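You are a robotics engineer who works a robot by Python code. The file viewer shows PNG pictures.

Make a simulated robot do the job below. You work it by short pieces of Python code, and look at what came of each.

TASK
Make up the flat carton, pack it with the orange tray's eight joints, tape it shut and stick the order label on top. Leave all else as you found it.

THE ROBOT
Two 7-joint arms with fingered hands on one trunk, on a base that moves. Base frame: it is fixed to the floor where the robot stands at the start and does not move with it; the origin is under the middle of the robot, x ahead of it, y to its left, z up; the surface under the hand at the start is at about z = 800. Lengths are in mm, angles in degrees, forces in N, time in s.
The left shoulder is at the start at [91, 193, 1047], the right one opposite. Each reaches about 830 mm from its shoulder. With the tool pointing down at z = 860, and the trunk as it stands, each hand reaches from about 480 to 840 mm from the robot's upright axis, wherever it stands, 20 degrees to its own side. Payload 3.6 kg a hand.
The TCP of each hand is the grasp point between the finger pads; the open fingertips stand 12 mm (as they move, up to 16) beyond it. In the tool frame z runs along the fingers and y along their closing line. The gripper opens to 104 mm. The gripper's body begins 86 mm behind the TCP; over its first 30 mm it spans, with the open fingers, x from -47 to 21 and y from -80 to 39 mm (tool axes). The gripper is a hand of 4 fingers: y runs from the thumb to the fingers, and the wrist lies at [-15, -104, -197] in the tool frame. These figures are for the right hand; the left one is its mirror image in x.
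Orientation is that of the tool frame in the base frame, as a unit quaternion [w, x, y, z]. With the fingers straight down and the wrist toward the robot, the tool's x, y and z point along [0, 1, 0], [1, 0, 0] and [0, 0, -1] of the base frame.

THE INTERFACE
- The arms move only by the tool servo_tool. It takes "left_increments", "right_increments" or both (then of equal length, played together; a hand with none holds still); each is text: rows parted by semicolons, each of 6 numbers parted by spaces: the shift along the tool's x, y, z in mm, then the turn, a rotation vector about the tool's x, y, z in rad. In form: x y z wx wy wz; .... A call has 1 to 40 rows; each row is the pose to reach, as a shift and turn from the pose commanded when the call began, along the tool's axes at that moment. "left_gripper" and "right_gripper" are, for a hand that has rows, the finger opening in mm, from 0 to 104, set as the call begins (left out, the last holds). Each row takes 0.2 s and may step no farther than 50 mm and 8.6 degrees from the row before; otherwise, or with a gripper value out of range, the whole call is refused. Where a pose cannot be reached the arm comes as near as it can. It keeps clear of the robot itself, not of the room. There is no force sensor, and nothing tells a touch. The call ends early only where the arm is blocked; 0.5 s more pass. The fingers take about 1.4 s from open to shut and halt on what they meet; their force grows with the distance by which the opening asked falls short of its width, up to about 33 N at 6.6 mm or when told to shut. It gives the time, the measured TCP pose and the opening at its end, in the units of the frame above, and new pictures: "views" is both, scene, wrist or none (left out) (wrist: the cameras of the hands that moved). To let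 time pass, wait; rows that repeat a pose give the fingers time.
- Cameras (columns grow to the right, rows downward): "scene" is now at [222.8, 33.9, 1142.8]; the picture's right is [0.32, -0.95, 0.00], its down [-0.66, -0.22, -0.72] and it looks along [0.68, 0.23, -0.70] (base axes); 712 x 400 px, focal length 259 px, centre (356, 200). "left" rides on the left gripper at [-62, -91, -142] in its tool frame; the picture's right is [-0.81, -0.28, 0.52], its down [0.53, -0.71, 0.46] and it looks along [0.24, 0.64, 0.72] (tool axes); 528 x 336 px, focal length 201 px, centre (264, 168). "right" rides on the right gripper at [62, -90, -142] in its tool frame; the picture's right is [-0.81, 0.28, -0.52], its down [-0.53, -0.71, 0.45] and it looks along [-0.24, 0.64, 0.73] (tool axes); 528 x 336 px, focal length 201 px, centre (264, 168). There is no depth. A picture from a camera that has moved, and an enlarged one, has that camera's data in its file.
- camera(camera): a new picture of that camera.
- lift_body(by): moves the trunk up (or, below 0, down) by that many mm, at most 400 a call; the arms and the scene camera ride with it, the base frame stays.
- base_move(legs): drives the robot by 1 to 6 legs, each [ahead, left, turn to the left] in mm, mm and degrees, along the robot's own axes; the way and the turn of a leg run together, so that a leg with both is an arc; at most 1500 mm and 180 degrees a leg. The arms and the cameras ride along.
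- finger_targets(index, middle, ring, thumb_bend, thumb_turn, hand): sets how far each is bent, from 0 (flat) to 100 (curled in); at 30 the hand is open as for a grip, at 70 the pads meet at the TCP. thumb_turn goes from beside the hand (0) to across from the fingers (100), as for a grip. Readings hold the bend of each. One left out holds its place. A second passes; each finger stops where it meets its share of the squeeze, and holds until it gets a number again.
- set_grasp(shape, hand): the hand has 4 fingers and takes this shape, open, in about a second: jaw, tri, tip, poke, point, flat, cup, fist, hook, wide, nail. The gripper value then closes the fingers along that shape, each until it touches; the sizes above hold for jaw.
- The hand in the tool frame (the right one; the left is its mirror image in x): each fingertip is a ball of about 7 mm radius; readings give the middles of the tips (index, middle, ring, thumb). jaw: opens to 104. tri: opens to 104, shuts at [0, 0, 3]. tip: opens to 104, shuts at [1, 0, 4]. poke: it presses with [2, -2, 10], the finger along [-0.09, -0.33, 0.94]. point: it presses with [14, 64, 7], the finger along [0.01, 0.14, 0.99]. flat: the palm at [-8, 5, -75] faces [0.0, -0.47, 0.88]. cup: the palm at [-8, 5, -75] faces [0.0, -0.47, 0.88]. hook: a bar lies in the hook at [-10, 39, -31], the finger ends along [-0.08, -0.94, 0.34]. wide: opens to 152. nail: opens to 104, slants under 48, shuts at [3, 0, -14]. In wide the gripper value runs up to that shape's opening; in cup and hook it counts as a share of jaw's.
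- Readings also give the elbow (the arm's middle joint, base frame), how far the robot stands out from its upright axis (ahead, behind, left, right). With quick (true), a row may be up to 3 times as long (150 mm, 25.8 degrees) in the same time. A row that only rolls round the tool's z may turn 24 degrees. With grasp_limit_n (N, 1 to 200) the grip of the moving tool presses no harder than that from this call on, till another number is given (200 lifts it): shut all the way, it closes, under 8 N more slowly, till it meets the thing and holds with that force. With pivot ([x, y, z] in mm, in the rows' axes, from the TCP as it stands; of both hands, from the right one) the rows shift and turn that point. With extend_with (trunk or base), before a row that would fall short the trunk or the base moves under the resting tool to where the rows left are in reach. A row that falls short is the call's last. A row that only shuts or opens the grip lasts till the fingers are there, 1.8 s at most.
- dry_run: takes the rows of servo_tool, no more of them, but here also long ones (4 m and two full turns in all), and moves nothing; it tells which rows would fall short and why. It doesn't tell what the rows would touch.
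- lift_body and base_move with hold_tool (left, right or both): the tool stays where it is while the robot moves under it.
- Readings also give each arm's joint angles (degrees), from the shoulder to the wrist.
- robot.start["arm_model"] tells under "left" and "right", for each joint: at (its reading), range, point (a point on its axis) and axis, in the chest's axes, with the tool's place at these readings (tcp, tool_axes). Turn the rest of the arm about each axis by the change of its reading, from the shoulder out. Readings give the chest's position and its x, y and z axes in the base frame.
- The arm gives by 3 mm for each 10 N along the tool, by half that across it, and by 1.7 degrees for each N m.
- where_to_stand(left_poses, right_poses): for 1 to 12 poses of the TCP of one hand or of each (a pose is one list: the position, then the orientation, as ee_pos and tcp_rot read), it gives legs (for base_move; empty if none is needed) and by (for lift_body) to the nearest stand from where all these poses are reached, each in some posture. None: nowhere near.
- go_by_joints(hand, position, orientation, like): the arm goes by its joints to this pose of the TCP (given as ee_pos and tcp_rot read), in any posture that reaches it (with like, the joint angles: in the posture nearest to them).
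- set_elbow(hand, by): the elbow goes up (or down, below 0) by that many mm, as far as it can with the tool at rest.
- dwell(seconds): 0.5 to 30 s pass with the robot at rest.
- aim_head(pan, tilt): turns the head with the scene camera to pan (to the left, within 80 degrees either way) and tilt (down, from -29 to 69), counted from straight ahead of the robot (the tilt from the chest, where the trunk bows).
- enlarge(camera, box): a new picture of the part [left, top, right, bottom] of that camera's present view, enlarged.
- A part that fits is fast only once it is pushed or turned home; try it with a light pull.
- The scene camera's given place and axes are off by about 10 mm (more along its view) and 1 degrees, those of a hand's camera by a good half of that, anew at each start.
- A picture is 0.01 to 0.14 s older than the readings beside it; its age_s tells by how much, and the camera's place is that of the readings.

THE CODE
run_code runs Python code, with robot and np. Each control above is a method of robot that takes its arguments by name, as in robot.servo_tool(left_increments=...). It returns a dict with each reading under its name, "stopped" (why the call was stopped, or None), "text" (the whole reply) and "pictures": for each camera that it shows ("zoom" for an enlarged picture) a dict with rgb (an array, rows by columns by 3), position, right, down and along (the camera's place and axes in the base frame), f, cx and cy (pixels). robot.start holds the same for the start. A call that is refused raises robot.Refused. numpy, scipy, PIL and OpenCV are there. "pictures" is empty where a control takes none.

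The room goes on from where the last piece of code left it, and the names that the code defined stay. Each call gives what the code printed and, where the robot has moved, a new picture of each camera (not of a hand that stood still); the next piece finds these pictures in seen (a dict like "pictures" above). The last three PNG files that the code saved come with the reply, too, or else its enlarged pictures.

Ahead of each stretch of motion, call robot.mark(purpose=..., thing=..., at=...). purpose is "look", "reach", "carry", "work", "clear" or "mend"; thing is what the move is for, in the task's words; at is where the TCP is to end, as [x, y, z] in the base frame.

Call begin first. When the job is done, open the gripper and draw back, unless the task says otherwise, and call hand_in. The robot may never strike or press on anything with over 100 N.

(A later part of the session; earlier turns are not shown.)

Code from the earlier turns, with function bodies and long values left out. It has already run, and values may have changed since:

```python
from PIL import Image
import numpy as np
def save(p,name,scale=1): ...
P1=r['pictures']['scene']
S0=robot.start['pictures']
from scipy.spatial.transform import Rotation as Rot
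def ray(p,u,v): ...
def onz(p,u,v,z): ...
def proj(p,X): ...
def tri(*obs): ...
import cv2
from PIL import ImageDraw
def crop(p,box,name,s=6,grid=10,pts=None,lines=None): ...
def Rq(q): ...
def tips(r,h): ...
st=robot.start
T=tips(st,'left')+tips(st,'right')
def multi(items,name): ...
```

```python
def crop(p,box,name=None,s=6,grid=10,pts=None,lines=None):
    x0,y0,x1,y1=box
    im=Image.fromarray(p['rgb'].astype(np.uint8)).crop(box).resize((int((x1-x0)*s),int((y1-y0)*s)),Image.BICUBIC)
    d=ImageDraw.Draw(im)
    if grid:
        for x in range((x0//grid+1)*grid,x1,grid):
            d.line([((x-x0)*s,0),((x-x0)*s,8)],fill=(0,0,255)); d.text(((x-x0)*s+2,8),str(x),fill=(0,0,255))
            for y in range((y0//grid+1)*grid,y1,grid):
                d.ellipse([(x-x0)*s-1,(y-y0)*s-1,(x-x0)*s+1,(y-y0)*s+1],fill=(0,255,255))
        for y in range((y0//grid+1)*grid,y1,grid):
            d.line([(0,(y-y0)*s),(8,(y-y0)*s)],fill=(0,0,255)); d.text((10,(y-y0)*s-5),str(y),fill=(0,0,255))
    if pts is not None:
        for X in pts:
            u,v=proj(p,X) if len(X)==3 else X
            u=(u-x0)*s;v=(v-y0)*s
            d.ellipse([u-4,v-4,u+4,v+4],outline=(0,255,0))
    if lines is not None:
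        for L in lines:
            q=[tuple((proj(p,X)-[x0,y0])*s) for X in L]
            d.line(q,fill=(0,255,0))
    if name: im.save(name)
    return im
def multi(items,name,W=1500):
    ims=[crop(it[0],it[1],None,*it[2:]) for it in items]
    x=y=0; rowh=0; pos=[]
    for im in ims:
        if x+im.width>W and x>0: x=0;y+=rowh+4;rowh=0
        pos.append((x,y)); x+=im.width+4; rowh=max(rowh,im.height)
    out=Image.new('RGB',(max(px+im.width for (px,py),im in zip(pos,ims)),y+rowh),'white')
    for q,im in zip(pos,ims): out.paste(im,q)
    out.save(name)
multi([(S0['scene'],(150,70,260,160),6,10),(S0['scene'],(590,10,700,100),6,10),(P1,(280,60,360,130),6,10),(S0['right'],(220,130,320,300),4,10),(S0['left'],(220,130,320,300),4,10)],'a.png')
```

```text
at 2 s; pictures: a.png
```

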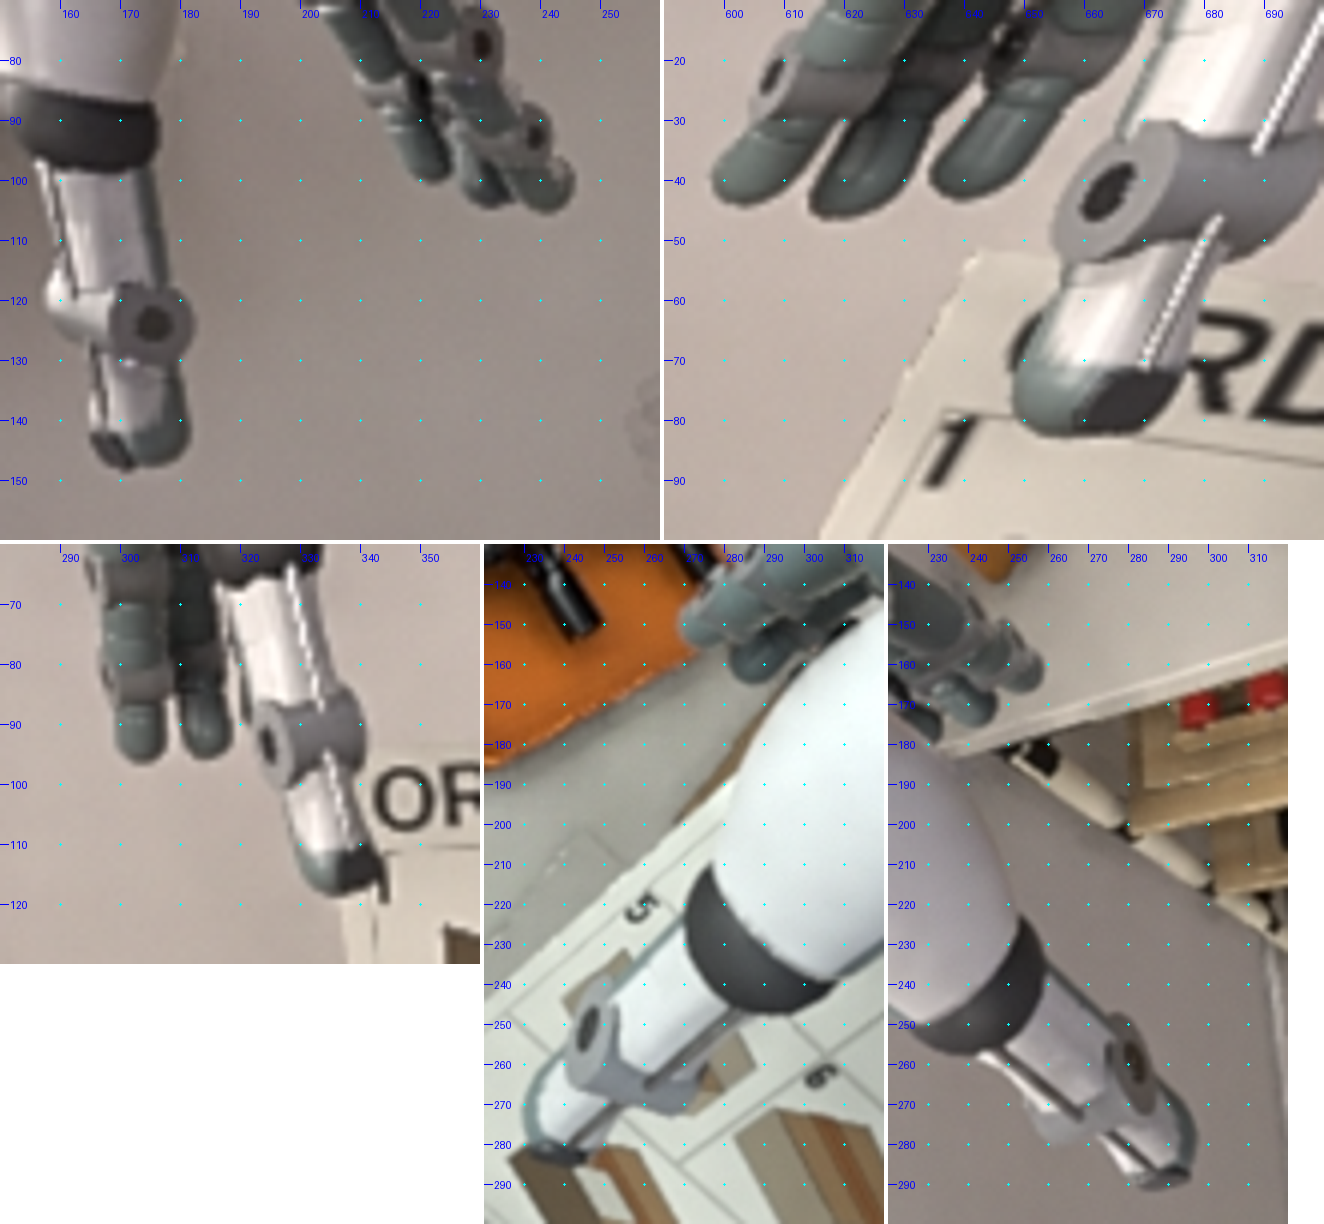

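```python
from scipy.optimize import least_squares
CAL={'scene':np.zeros(6),'right':np.zeros(6),'left':np.zeros(6)}
def fix(p,cam,c=None):
    if 'raw' in p: p=p['raw']
    c=CAL[cam] if c is None else c
    M=np.array([p['right'],p['down'],p['along']]).T
    U,_,Vt=np.linalg.svd(M);M=U@Vt
    M2=M@Rot.from_rotvec(np.radians(c[3:6])).as_matrix()
    q=dict(p); q['raw']=p; q['cam']=cam
    q['position']=np.array(p['position'])+M@c[:3]; q['right'],q['down'],q['along']=M2.T
    return q
V={'S0':(S0['scene'],'scene'),'P1':(P1,'scene'),'R0':(S0['right'],'right'),'L0':(S0['left'],'left')}
KN=[('S0',T[0],241,100),('S0',T[1],231,99.5),('S0',T[2],221,95.5),('S0',T[3],174,140.5),('S0',T[4],605,38),('S0',T[5],621,40),('S0',T[6],641.5,37),('S0',T[7],659,73),
('P1',T[4],303.5,92),('P1',T[5],314,91.5),('P1',T[7],335,112.5),('R0',T[4],274,150),('R0',T[5],287,159),('R0',T[7],240,274),('L0',T[0],253,162),('L0',T[1],241,170),('L0',T[3],286,280)]
PT={'labFL':dict(S0=(350,150),P1=(126.3,260),R0=(11.5,103.3),L0=(334.7,115.3)),
'labFR':dict(S0=(379.5,165.7),P1=(175,259.7),R0=(44.3,145.3),L0=(384.5,99)),
'labBR':dict(S0=(414,139.8),P1=(207.2,212.8),R0=(129,121.5),L0=(370,55.3)),
'labBL':dict(S0=(384.5,127),P1=(166.7,213.5),R0=(103,88.3),L0=(328.7,73)),
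'boxFR':dict(S0=(395.7,189),P1=(212,271.5),R0=(88,168),L0=(395.5,108.5)),
'boxFL':dict(S0=(354.5,167.5),P1=(149,273.5),L0=(333,127.7)),
'boxBR':dict(S0=(423.5,165.5),P1=(233,231.5),R0=(146.5,145.5)),
'trayFL':dict(S0=(388.3,117.5),P1=(172.5,199),R0=(142,70),L0=(299.5,72)),
'trayBR':dict(S0=(561,124.5),P1=(330,149.5)),
'corner':dict(S0=(385,73),P1=(150,153.5),R0=(186,10),L0=(244,57)),
'boardBL':dict(S0=(533,251),P1=(352.3,255.7),R0=(190,273)),
'hub':dict(S0=(347,98),P1=(102,198.5),R0=(91,17),L0=(257,90))}
def bundle(verbose=True):
    names=list(PT); cams=['scene','right','left']
    X0=[tri(*[(fix(*V[k]),*uv) for k,uv in PT[n].items()])[0] for n in names]
    def res(x):
        F={k:fix(p,c,x[6*cams.index(c):6*cams.index(c)+6]) for k,(p,c) in V.items()}
        o=[]
        for k,X,u,v in KN: o+=list((proj(F[k],X)-[u,v])/2.0)
        for i,n in enumerate(names):
            for k,uv in PT[n].items(): o+=list((proj(F[k],x[18+3*i:21+3*i])-uv)/0.7)
        o+=list(x[:18]/np.array([10,10,25,1,1,1]+[6,6,10,.7,.7,.7]*2))
        return np.array(o)
    s=least_squares(res,np.r_[np.concatenate([CAL[c] for c in cams]),np.ravel(X0)],loss='soft_l1')
    for i,c in enumerate(cams): CAL[c]=s.x[6*i:6*i+6]
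    W={n:s.x[18+3*i:21+3*i] for i,n in enumerate(names)}
    if verbose:
        print(CAL); 
        for n in names: print(n,W[n].round(1),{k:(proj(fix(*V[k]),W[n])-uv).round(1).tolist() for k,uv in PT[n].items()})
        print([(k,(proj(fix(*V[k]),X)-[u,v]).round(1).tolist()) for k,X,u,v in KN])
    return W
W=bundle()
```

```text
{'scene': array([ -6.001,   0.586, -40.398,  -0.557,  -0.624,   0.91 ]), 'right': array([ 1.651,  5.015,  7.446, -0.607, -0.058,  0.037]), 'left': array([ 2.406,  0.089, -0.894,  0.358, -0.22 ,  0.675])}
labFL [609.4 189.5 871.9] {'S0': [-0.2, 0.2], 'P1': [-0.4, 0.3], 'R0': [0.3, -0.2], 'L0': [0.3, -0.5]}
labFR [578.  118.8 870.9] {'S0': [-0.0, 0.2], 'P1': [0.1, -0.3], 'R0': [-0.1, 0.3], 'L0': [-0.3, -0.1]}
labBR [683.4  71.9 873.6] {'S0': [-0.0, -0.0], 'P1': [-0.2, 0.1], 'R0': [0.2, -0.1], 'L0': [0.2, 0.0]}
labBL [714.5 142.8 874.8] {'S0': [0.4, 0.2], 'P1': [0.0, 0.1], 'R0': [-0.1, -0.4], 'L0': [0.0, 0.0]}
boxFR [601.7  86.7 799.6] {'S0': [-0.1, 0.2], 'P1': [0.3, -0.7], 'R0': [-0.2, 0.1], 'L0': [-0.2, 0.1]}
boxFL [648.2 194.  798.8] {'S0': [0.1, -0.1], 'P1': [-0.0, -0.2], 'L0': [0.1, 0.4]}
boxBR [699.9  43.5 800.4] {'S0': [-0.4, -0.0], 'P1': [0.1, -0.3], 'R0': [0.1, 0.2]}
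trayFL [861.6 166.3 822.9] {'S0': [0.1, -0.1], 'P1': [-0.3, 0.2], 'R0': [0.3, -0.5], 'L0': [1.1, 0.4]}
trayBR [1002.7 -295.2  799.3] {'S0': [0.0, 0.0], 'P1': [-0.0, -0.1]}
corner [1263.8  277.   799.3] {'S0': [-0.4, 0.1], 'P1': [0.7, -0.2], 'R0': [-0.4, 0.2], 'L0': [-0.7, -0.3]}
boardBL [ 518.2 -162.7  802.3] {'S0': [-0.3, -0.4], 'P1': [0.6, 0.1], 'R0': [0.0, 0.1]}
hub [868.9 290.  859.8] {'S0': [0.2, 0.1], 'P1': [-0.1, -0.1], 'R0': [-0.0, 0.1], 'L0': [-0.1, -0.0]}
[('S0', [-1.4, 1.2]), ('S0', [-0.1, 0.6]), ('S0', [0.4, 0.2]), ('S0', [-0.1, 0.2]), ('S0', [-0.6, 0.6]), ('S0', [0.3, -0.4]), ('S0', [0.9, -0.8]), ('S0', [0.9, -0.2]), ('P1', [-0.1, 0.8]), ('P1', [-0.1, 0.1]), ('P1', [0.8, -0.2]), ('R0', [0.0, 1.0]), ('R0', [-0.4, 0.4]), ('R0', [-0.1, -0.6]), ('L0', [-0.1, 0.2]), ('L0', [-0.2, 0.2]), ('L0', [-0.2, -0.2])]
at 2 s; pictures: none, as the robot has not moved
```

```python
np.set_printoptions(precision=1,suppress=True,linewidth=160)
F={k:fix(*v) for k,v in V.items()}
for n,(u,v) in dict(fr=(599,260),fmid=(356,283),f2=(258,290.5),bl=(150,153.5),board_bl=(352.3,255.7),board_br=(544,225),back=(335,145),side=(548,213),leftside=(0,277)).items():
    print(n,onz(F['P1'],u,v,800))
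for n,(u,v) in dict(fl=(260,140),c1=(589,125),c15=(582,139),c2=(573,174),foot=(544,186),trayFR=(506,179),bk=(595,124)).items():
    print(n,onz(F['S0'],u,v,800))
for n,(u,v) in dict(c2=(267.5,199.5),foot=(245,201),c15=(283,179)).items():
    print(n,onz(F['R0'],u,v,800))
print('board TL',tri((F['S0'],641.5,52),(F['P1'],334.5,95)))
print('board 1',tri((F['S0'],633,79),(F['P1'],341.5,111)))
def topdown(p,z,box,s=1.0):
    x0,x1,y0,y1=box
    xs=np.arange(x1,x0,-1/s); ys=np.arange(y1,y0,-1/s)
    XX,YY=np.meshgrid(xs,ys,indexing='ij')
    Q=np.stack([XX,YY,np.full_like(XX,z)],-1)-p['position']
    zz=Q@p['along']; zz=np.where(zz<1,np.nan,zz)
    u=p['cx']+p['f']*(Q@p['right'])/zz-.5; v=p['cy']+p['f']*(Q@p['down'])/zz-.5
    im=cv2.remap(p['rgb'].astype(np.uint8),np.nan_to_num(u,nan=-9).astype(np.float32),np.nan_to_num(v,nan=-9).astype(np.float32),cv2.INTER_CUBIC)
    im=Image.fromarray(im); d=ImageDraw.Draw(im)
    g=100 if s<2 else 50 if s<3.5 else 20
    for x in range(int(np.ceil(x0/g))*g,x1,g):
        d.line([(0,(x1-x)*s),(im.width,(x1-x)*s)],fill=(0,200,255),width=1); d.text((2,(x1-x)*s),str(x),fill=(0,0,255))
    for y in range(int(np.ceil(y0/g))*g,y1,g):
        d.line([((y1-y)*s,0),((y1-y)*s,im.height)],fill=(0,200,255),width=1); d.text(((y1-y)*s+2,2),str(y),fill=(0,0,255))
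    return im
topdown(F['P1'],800,(200,1400,-900,600),0.9).save('a.png')
topdown(F['S0'],800,(200,1400,-900,600),0.9).save('b.png')
```

```text
fr [ 308.5 -572.8  800. ]
fmid [ 460.5 -142.4  800. ]
f2 [520.1  15.5 800. ]
bl [1261.3  278.5  800. ]
board_bl [ 520.8 -162.6  800. ]
board_br [ 417.5 -575.6  800. ]
back [1028.4 -324.1  800. ]
side [ 440.8 -623.2  800. ]
leftside [759.6 444.5 800. ]
fl [684.9 474.9 800. ]
c1 [1019.9 -366.3  800. ]
c15 [ 933.2 -329.7  800. ]
c2 [ 766.4 -274.4  800. ]
foot [ 704.  -208.1  800. ]
trayFR [ 705.  -134.5  800. ]
bk [1030.8 -383.4  800. ]
c2 [ 744.3 -265.1  800. ]
foot [ 705.7 -208.5  800. ]
c15 [ 835.9 -292.7  800. ]
board TL (array([ 670.8, -202.6, 1062. ]), [0.1, 0.1])
board 1 (array([ 688. , -221.9, 1024.7]), [1.0, 1.0])
at 2 s; pictures: a.png, b.png
```

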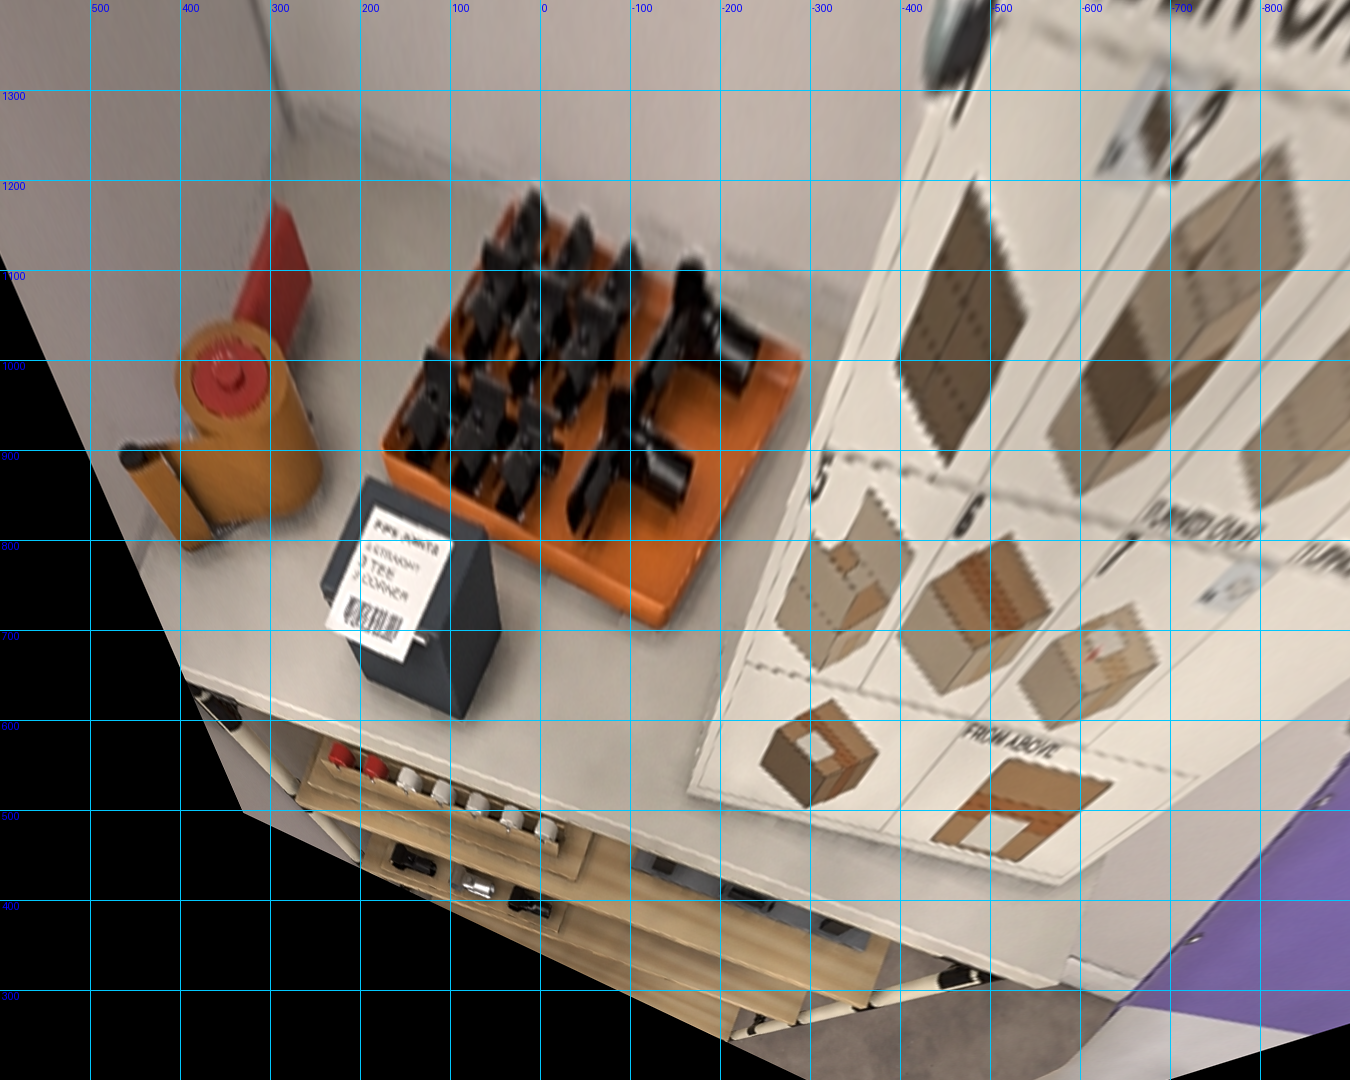

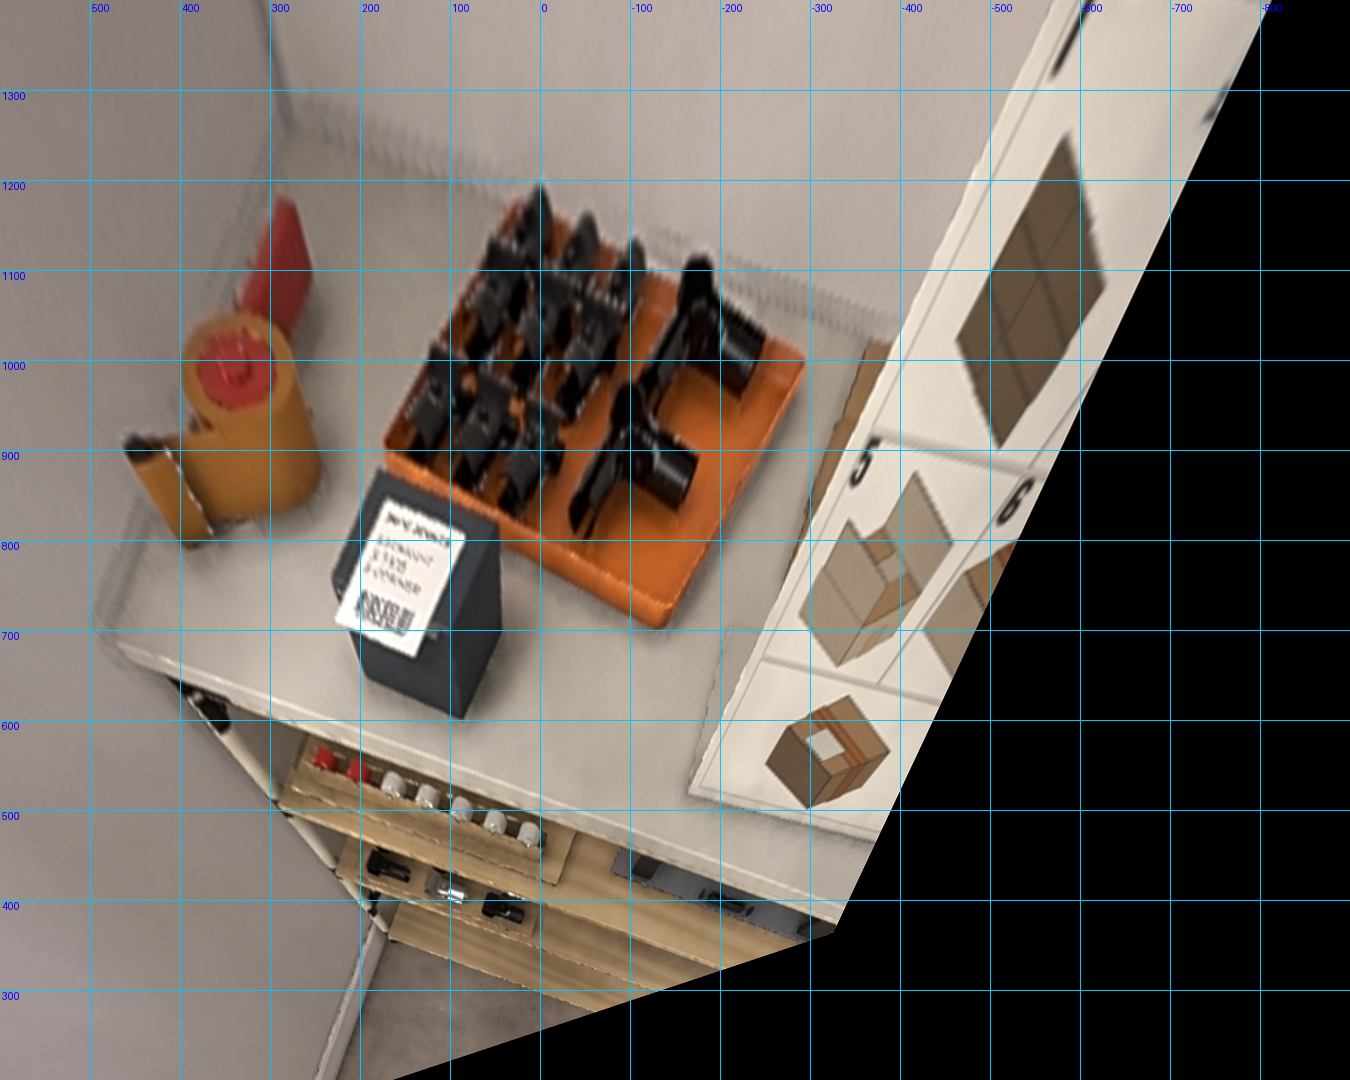

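```python
robot.mark(purpose="look",thing="floor beside the bench",at=[548.9,-135.7,1090.8])
r=robot.aim_head(pan=-75,tilt=35)
P2=fix(r['pictures']['scene'],'scene')
save(P2,'a.png',2)
```

```text
at 3 s; pictures: scene, a.png
```

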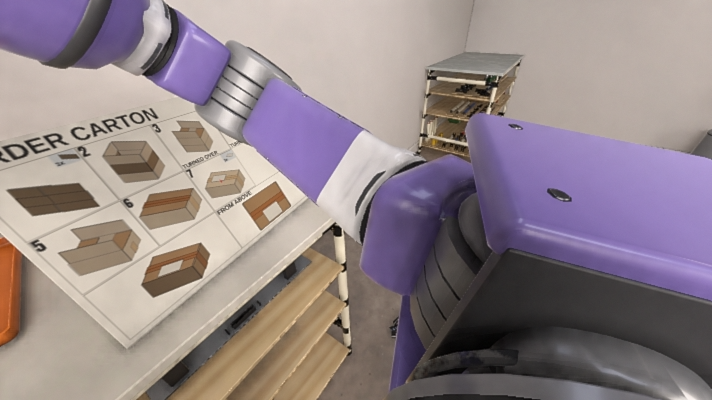

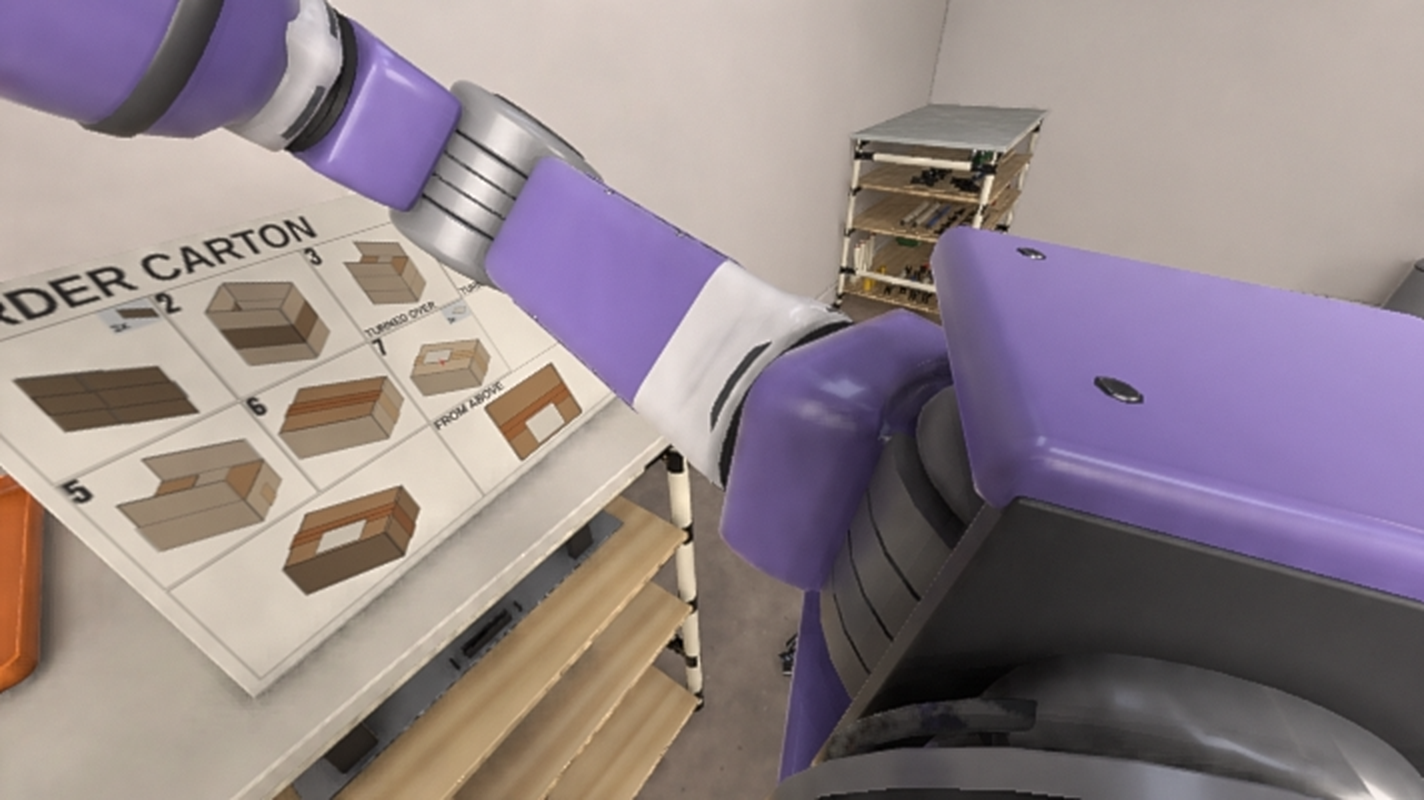

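```python
r=robot.enlarge(camera='scene',box=[340,270,460,380]); save(r['pictures']['zoom'],'a.png',1.5)
r=robot.enlarge(camera='scene',box=[400,40,560,170]); save(r['pictures']['zoom'],'b.png',1.5)
print(onz(P2,393,328,0),onz(P2,393,328,100),onz(P2,349,353,0),onz(P2,420,153,0))
print([onz(P2,u,v,800) for u,v in [(425,68),(523,55),(466,52),(505,74)]])
```

```text
[ 170.1 -724.2    0. ] [ 168.5 -669.5  100. ] [ 336.8 -568.8    0. ] [  169.  -2627.9     0. ]
[array([  222.2, -2583.6,   800. ]), array([ -736.6, -3524.8,   800. ]), array([ -186.8, -3744.5,   800. ]), array([ -366.3, -2399.2,   800. ])]
at 3 s; pictures: a.png, b.png
```

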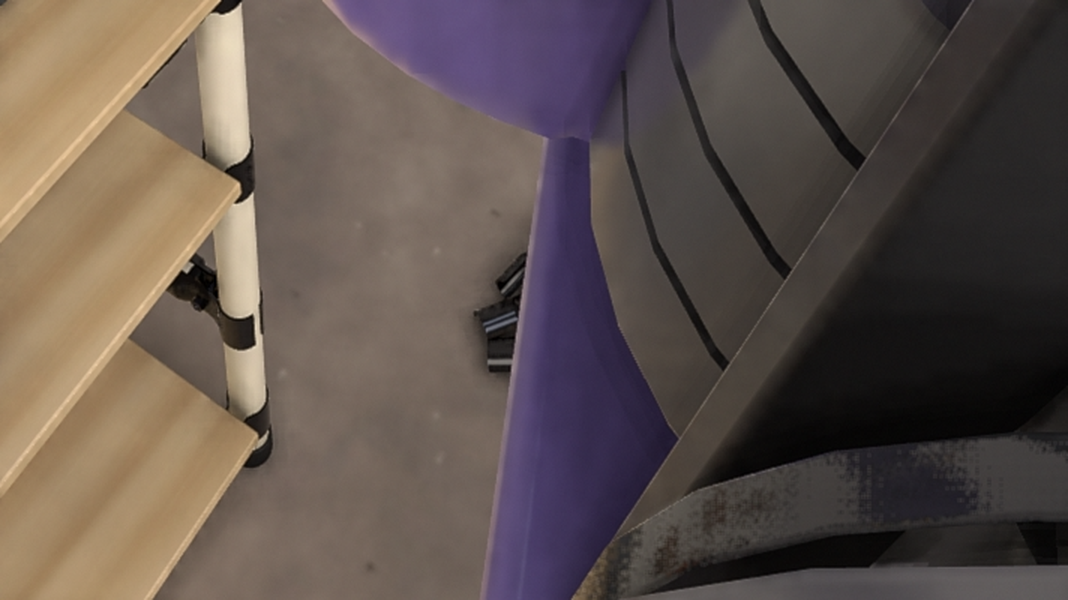

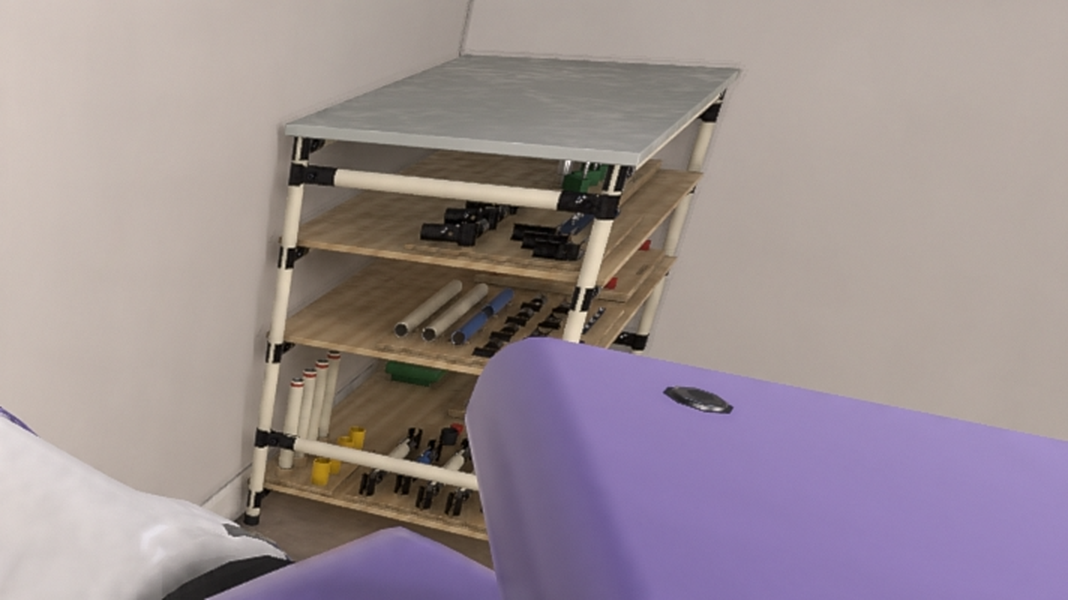

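```python
import time
ST={'r':r}
O_B=np.array([308.5,-572.8]); TH=np.radians(-19.8)
eD=np.array([np.cos(TH),np.sin(TH),0]); eL=np.array([-np.sin(TH),np.cos(TH),0]); eZ=np.array([0,0,1.])
RB=np.array([eD,eL,eZ]).T
def B2W(p): p=np.array(p,float); return RB@p+np.r_[O_B,0]
def W2B(p): return RB.T@(np.array(p,float)-np.r_[O_B,0])
def upd(r):
    ST['r']=r
    if r.get('stopped'): print('STOPPED:',r['stopped'])
    return r
def basepose():
    r=ST['r']; x,y,h=r['robot x, y, heading']; ax=np.array(r['chest axes'])[1]
    h=np.degrees(np.arctan2(-ax[0],ax[1]))
    return np.array([x,y,h])
def baseB():
    x,y,h=basepose(); q=W2B([x,y,0]); return np.array([q[0],q[1],(h-np.degrees(TH)+180)%360-180])
def leg(a,b):
    th=np.radians(a[2]); d=np.array(b[:2],float)-a[:2]
    loc=np.array([np.cos(th)*d[0]+np.sin(th)*d[1],-np.sin(th)*d[0]+np.cos(th)*d[1]])
    w=(b[2]-a[2]+180)%360-180; t=np.radians(w)
    if abs(t)>1e-4:
        Vm=np.array([[np.sin(t),-(1-np.cos(t))],[1-np.cos(t),np.sin(t)]])/t; loc=np.linalg.solve(Vm,loc)
    return [round(float(loc[0]),1),round(float(loc[1]),1),round(float(w),2)]
def drive(*ps,**k):
    a=baseB(); legs=[]
    for b in ps: b=np.array(b,float); legs.append(leg(a,b)); a=b
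    r=upd(robot.base_move(legs=legs,**k)); print('legs',legs,'-> base',baseB()); return r
def cam(c='scene'):
    return fix(robot.camera(camera=c)['pictures'][c],c)
ST['r']=robot.camera(camera='scene')
print(ST['r'].keys())
```

```text
dict_keys(['stopped', 'text', 'taken', 'pictures'])
at 3 s; pictures: none, as the robot has not moved
```

```python
ST['r']=robot.start
print(baseB())
robot.mark(purpose="reach",thing="flat carton",at=[720,-720,900])
r=upd(robot.lift_body(by=200))
print(r['text'])
r=drive([-800,150,-60])
r=upd(robot.aim_head(pan=15,tilt=40))
P3=fix(r['pictures']['scene'],'scene')
save(P3,'a.png',2)
print(r['text'])
```

```text
[-487.9  437.6   19.8]
time_s: 6.1
left_ee_pos: [435.2, 321.7, 1208.7]
left_tcp_rot: [-0.001, 0.707, 0.707, -0.002]
left_grip_width: 103.9
left_shape: jaw
left_bend: [30.0, 30.0, 30.0, 30.0, 97.0]
left_fingertips: [[-5.9, 57.1, 3.3], [11.2, 58.7, 4.3], [27.5, 60.1, 0.1], [0.2, -58.9, 2.3]]
left_joint angles: [80.5, 66.3, -18.8, 118.9, 73.7, -105.9, 35.3]
left_elbow: [178.1, 474.8, 1204.0]
right_ee_pos: [548.7, -135.8, 1289.8]
right_tcp_rot: [0.001, 0.707, 0.707, -0.001]
right_grip_width: 103.6
right_shape: jaw
right_bend: [30.0, 30.0, 30.0, 30.0, 97.0]
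right_fingertips: [[6.2, 57.9, 3.5], [-10.4, 58.6, 3.8], [-27.9, 59.6, -0.3], [-0.4, -58.8, 1.8]]
right_joint angles: [125.0, 34.7, -65.5, 89.8, -108.4, 101.0, -130.6]
right_elbow: [307.9, -347.6, 1329.3]
trunk travel left (down, up): [-475.0, 61.0]
robot x, y, heading: [-2.3, 4.2, -0.1]
stands out: [625.0, 260.0, 552.0, 425.0]
chest position: [28.8, 0.3, 1253.2]
chest axes: [[0.9392, 0.0, -0.3434], [0.0, 1.0, 0.0], [0.3434, 0.0, 0.9392]]
head pan, tilt: [-75.0, 35.1]
STOPPED: stopped in leg 1: the robot was blocked (the scanner: something stands in the base's way); the commanded pose is now the measured one
legs [[-210.9, -409.7, -79.8]] -> base [-525.6  313.7   -2.4]
time_s: 14.2
left_ee_pos: [446.2, 33.2, 1211.2]
left_tcp_rot: [0.0, 0.83, 0.557, 0.0]
left_grip_width: 103.9
left_shape: jaw
left_bend: [30.0, 30.0, 30.0, 30.0, 97.0]
left_fingertips: [[-5.9, 57.1, 3.3], [11.2, 58.7, 4.3], [27.5, 60.1, 0.1], [0.2, -58.9, 2.3]]
left_joint angles: [80.7, 66.3, -18.8, 118.9, 73.7, -105.9, 35.3]
left_elbow: [264.8, 274.3, 1207.8]
right_ee_pos: [377.8, -431.7, 1290.1]
right_tcp_rot: [0.001, 0.83, 0.557, -0.001]
right_grip_width: 104.0
right_shape: jaw
right_bend: [30.0, 30.0, 30.0, 30.0, 97.0]
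right_fingertips: [[6.2, 57.9, 3.5], [-10.4, 58.6, 3.8], [-27.9, 59.6, -0.3], [-0.4, -58.8, 1.8]]
right_joint angles: [125.0, 34.7, -65.5, 89.9, -108.4, 101.0, -130.6]
right_elbow: [75.1, -537.4, 1327.8]
trunk travel left (down, up): [-472.0, 64.0]
robot x, y, heading: [-79.8, -99.6, -22.2]
stands out: [625.0, 260.0, 552.0, 425.0]
chest position: [-51.9, -110.2, 1253.5]
chest axes: [[0.8693, -0.3555, -0.3433], [0.3785, 0.9256, 0.0], [0.3177, -0.1299, 0.9392]]
head pan, tilt: [14.9, 39.9]
at 14 s; pictures: scene, right, left, a.png
```

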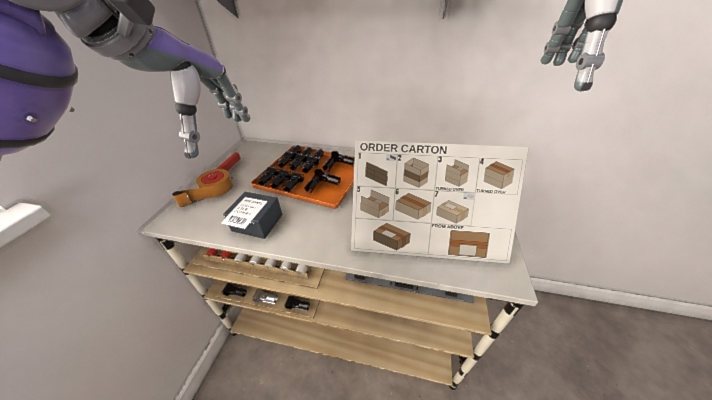

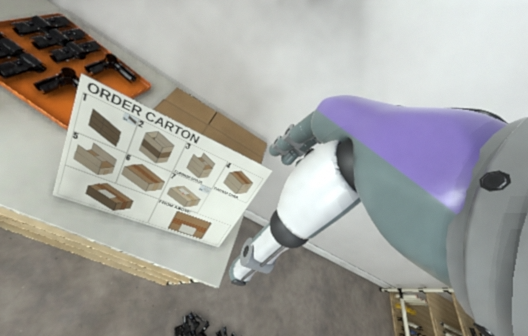

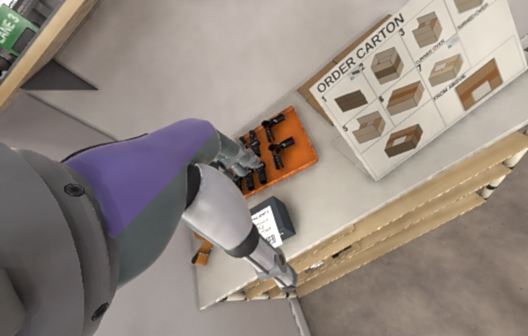

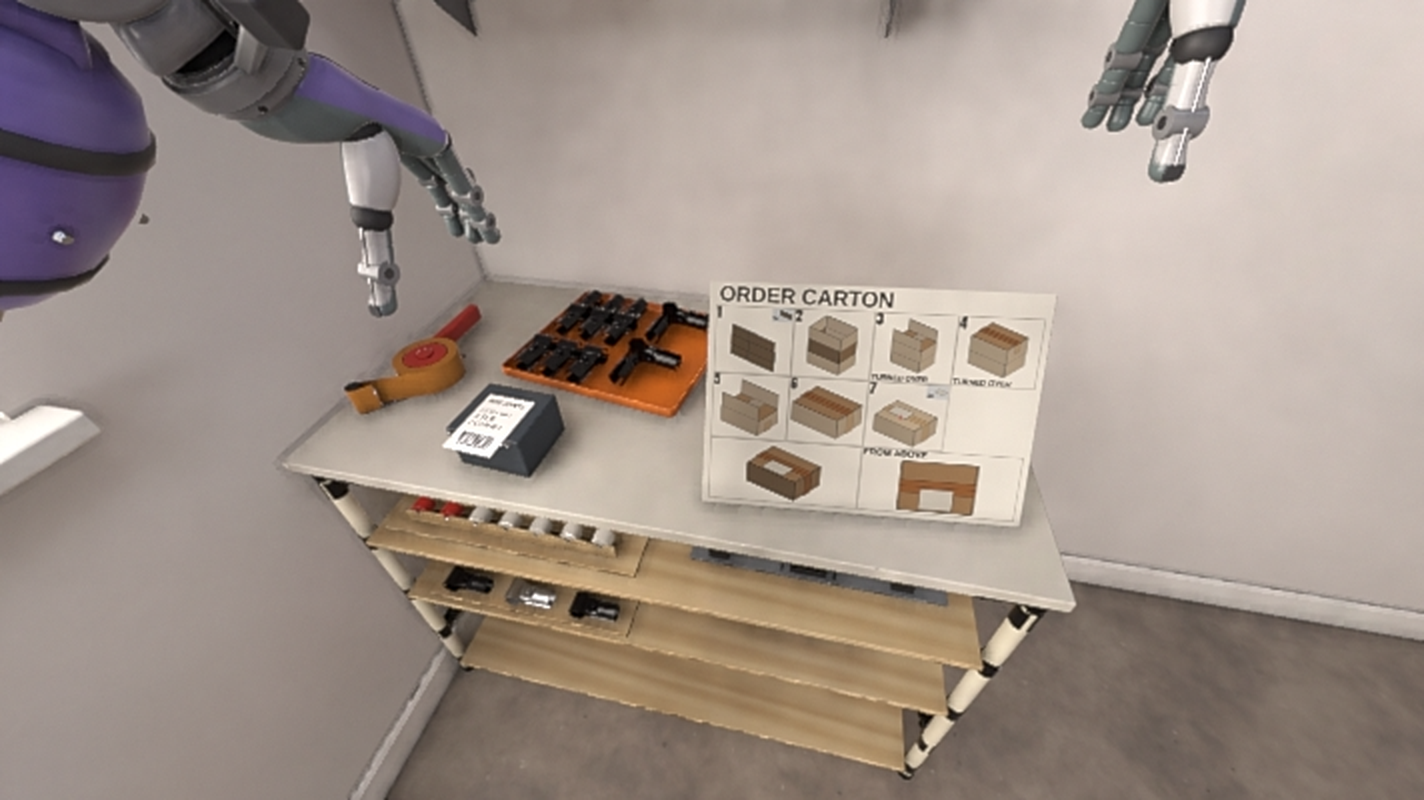

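```python
R3=fix(seen['right'],'right'); L3=fix(seen['left'],'left')
robot.mark(purpose="look",thing="floor beside the bench",at=ST['r']['right_ee_pos'])
r=upd(robot.aim_head(pan=-60,tilt=58))
P4=fix(r['pictures']['scene'],'scene')
save(P4,'a.png',2)
r=robot.enlarge(camera='right',box=[140,70,290,170]); save(r['pictures']['zoom'],'b.png',2); Z3=fix(r['pictures']['zoom'],'right')
print([W2B(onz(R3,u,v,0)) for u,v in [(175,330),(195,312),(228,330)]])
print([W2B(onz(R3,u,v,805)) for u,v in [(177,88),(267,142),(217,111),(262,163),(154,109)]])
print([W2B(onz(R3,u,v,800)) for u,v in [(220,287),(0,207)]])
```

```text
[array([-154.5, -123. ,    0. ]), array([ -56. , -191.6,    0. ]), array([ -88.4, -423.7,    0. ])]
[array([587.4, 439.3, 805. ]), array([610.8,   6.4, 805. ]), array([602.1, 265.5, 805. ]), array([482.9,  -3.5, 805. ]), array([434.3, 442.1, 805. ])]
[array([  7.1,  -4.9, 800. ]), array([  1.7, 512.3, 800. ])]
at 16 s; pictures: scene, a.png, b.png
```

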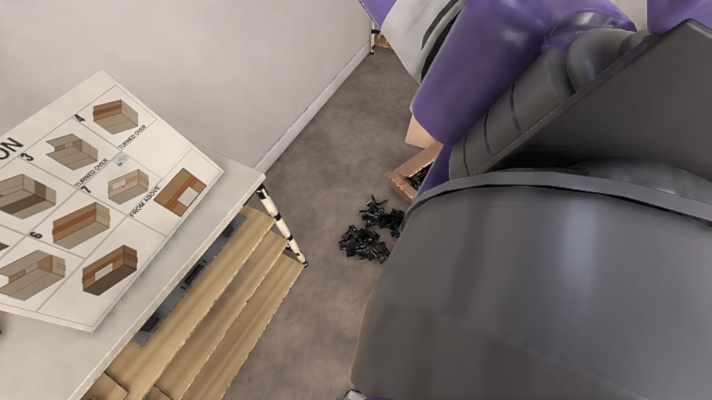

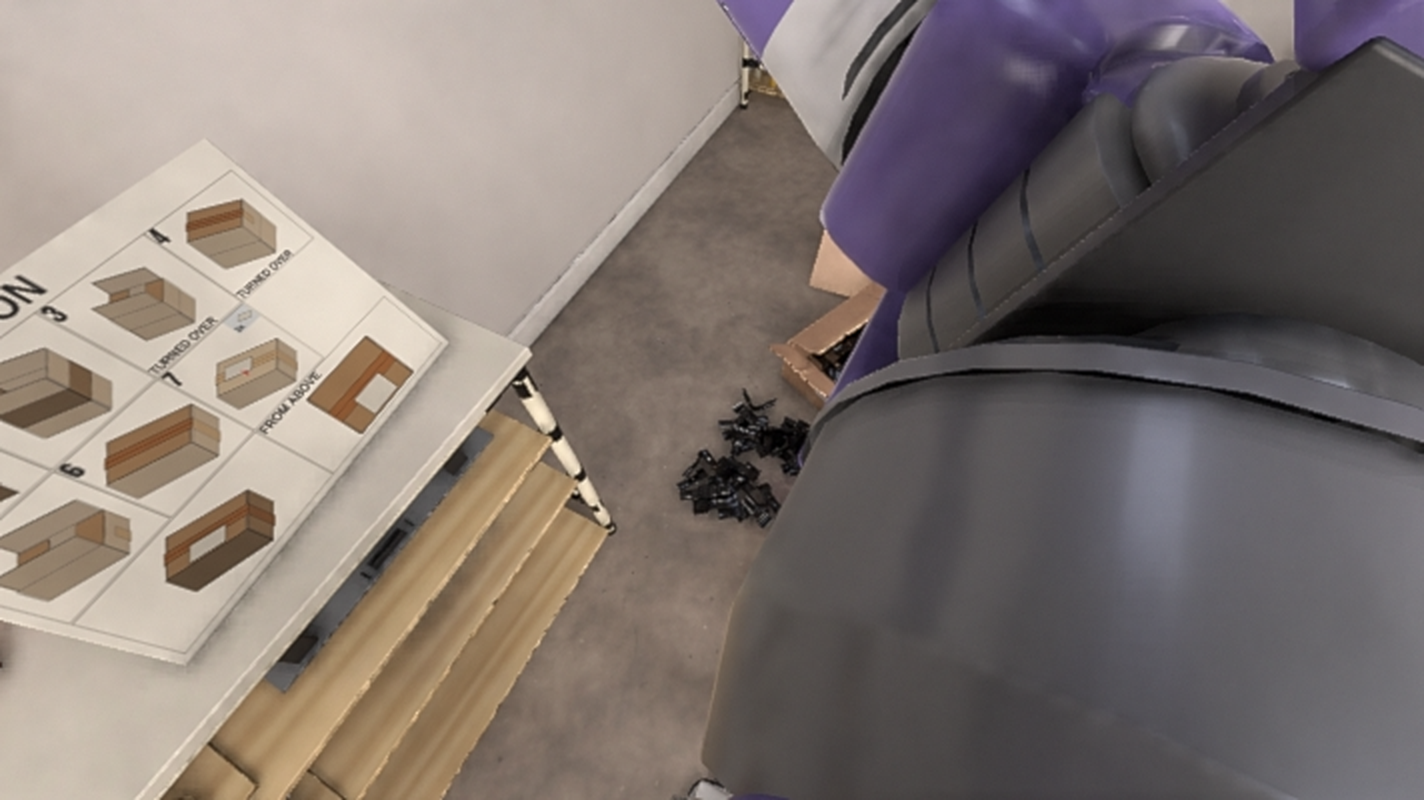

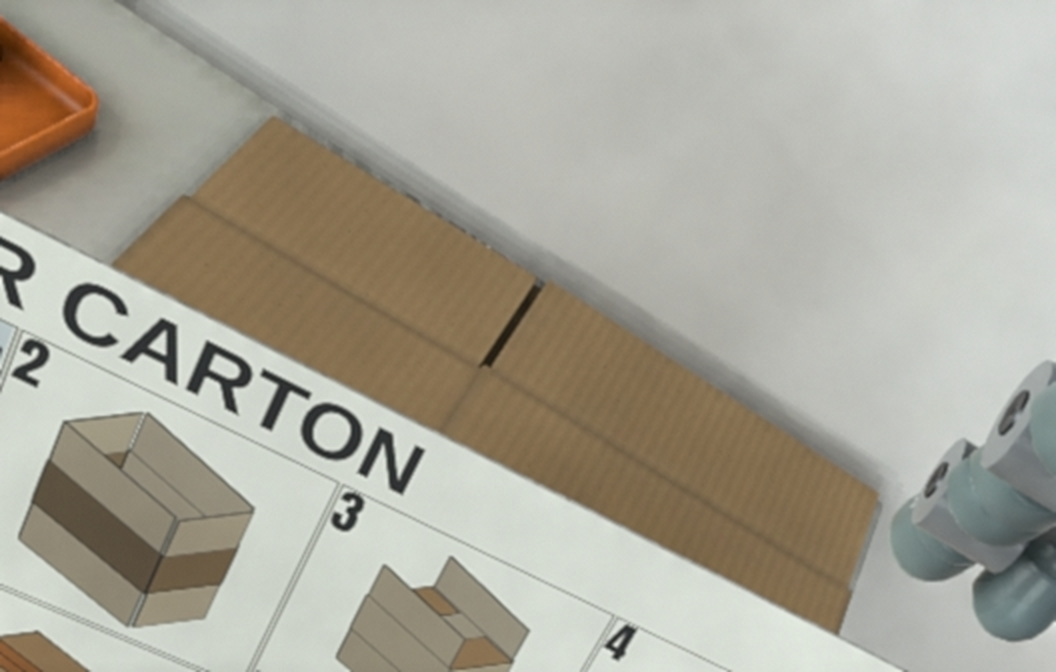

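```python
def topB(p,z,box,s=1.0,g=100):
    d0,d1,l0,l1=box
    xs=np.arange(d1,d0,-1/s); ys=np.arange(l1,l0,-1/s)
    XX,YY=np.meshgrid(xs,ys,indexing='ij')
    Q=np.stack([XX,YY,np.full_like(XX,z)],-1)@RB.T+np.r_[O_B,0]-p['position']
    zz=Q@p['along']; zz=np.where(zz<1,np.nan,zz)
    u=p['cx']+p['f']*(Q@p['right'])/zz-.5; v=p['cy']+p['f']*(Q@p['down'])/zz-.5
    im=cv2.remap(p['rgb'].astype(np.uint8),np.nan_to_num(u,nan=-9).astype(np.float32),np.nan_to_num(v,nan=-9).astype(np.float32),cv2.INTER_CUBIC)
    im=Image.fromarray(im).convert('RGBA'); ov=Image.new('RGBA',im.size,(0,0,0,0)); d=ImageDraw.Draw(ov)
    for x in range(int(np.ceil(d0/g))*g,d1,g):
        d.line([(0,(d1-x)*s),(im.width,(d1-x)*s)],fill=(0,200,255,110),width=1); d.text((2,(d1-x)*s),str(x),fill=(255,255,0,255))
    for y in range(int(np.ceil(l0/g))*g,l1,g):
        d.line([((l1-y)*s,0),((l1-y)*s,im.height)],fill=(0,200,255,110),width=1); d.text(((l1-y)*s+2,2),str(y),fill=(255,255,0,255))
    return Image.alpha_composite(im,ov).convert('RGB')
def bz(p,u,v,z): return W2B(onz(p,u,v,z))
topB(P4,0,(-1200,800,-2200,600),0.45,200).save('a.png')
for n,(u,v) in dict(BL=(274,116),slot_t=(542,284),slot_b=(487,365),BR=(880,497),crL=(188,196),crR=(851,591)).items():
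    print(n,bz(Z3,u/2,v/2,806))
print(ST['r']['stands out'])
```

```text
BL [590.6 440.2 806. ]
slot_t [594.8 262.2 806. ]
slot_b [510.1 262.3 806. ]
BR [600.    1.7 806. ]
crL [499.3 441.2 806. ]
crR [510.4  -0.4 806. ]
[625.0, 260.0, 552.0, 425.0]
at 16 s; pictures: a.png
```

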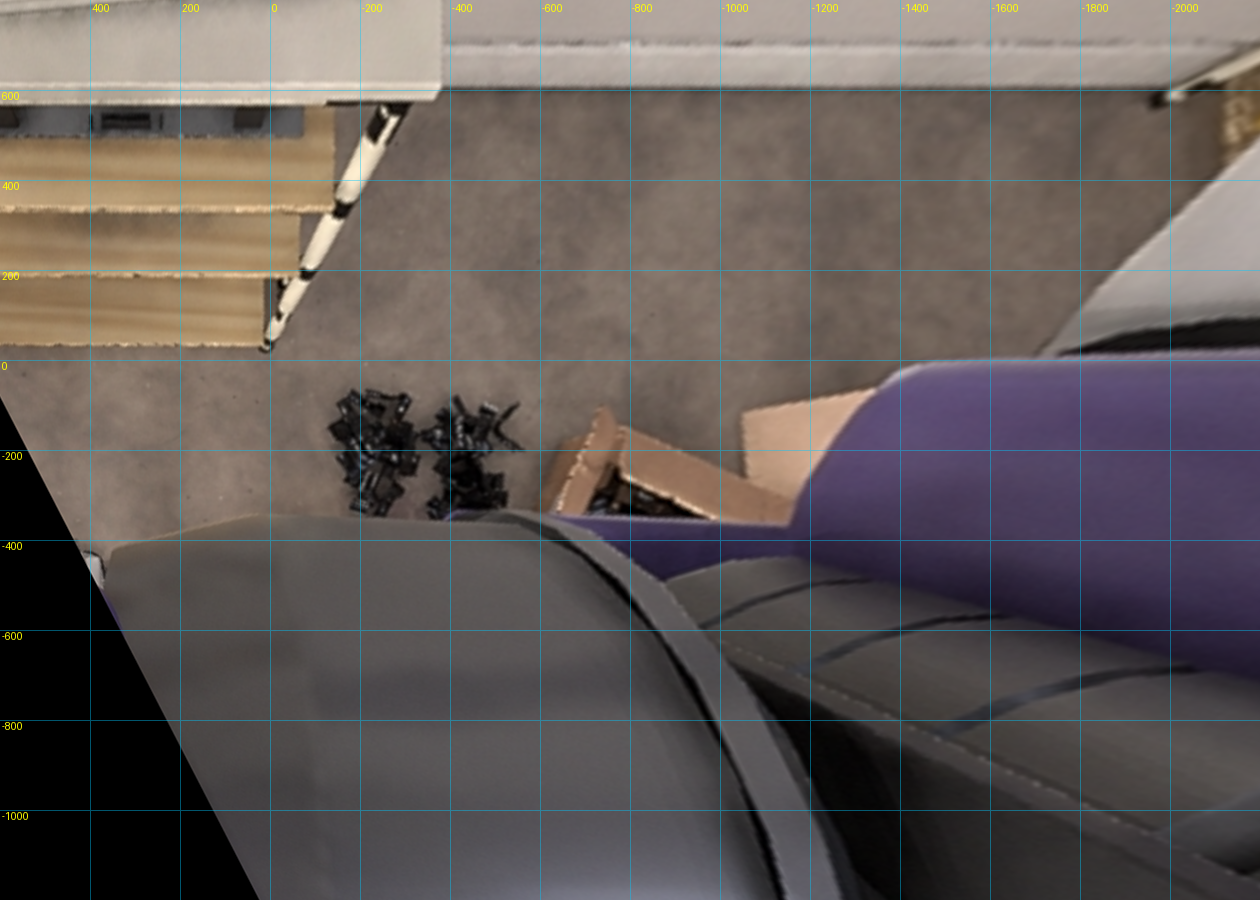

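```python
robot.mark(purpose="look",thing="way to the empty bench",at=[-150,-500,1290])
r=upd(robot.aim_head(pan=-15,tilt=35))
r=drive([-525,450,-90])
P5=fix(r['pictures']['scene'],'scene')
save(P5,'a.png',2)
topB(P5,0,(-2600,800,-3400,600),0.3,200).save('b.png')
```

```text
legs [[-108.2, 104.7, -87.56]] -> base [-524.3  452.7  -90.6]
at 22 s; pictures: scene, right, left, a.png, b.png
```

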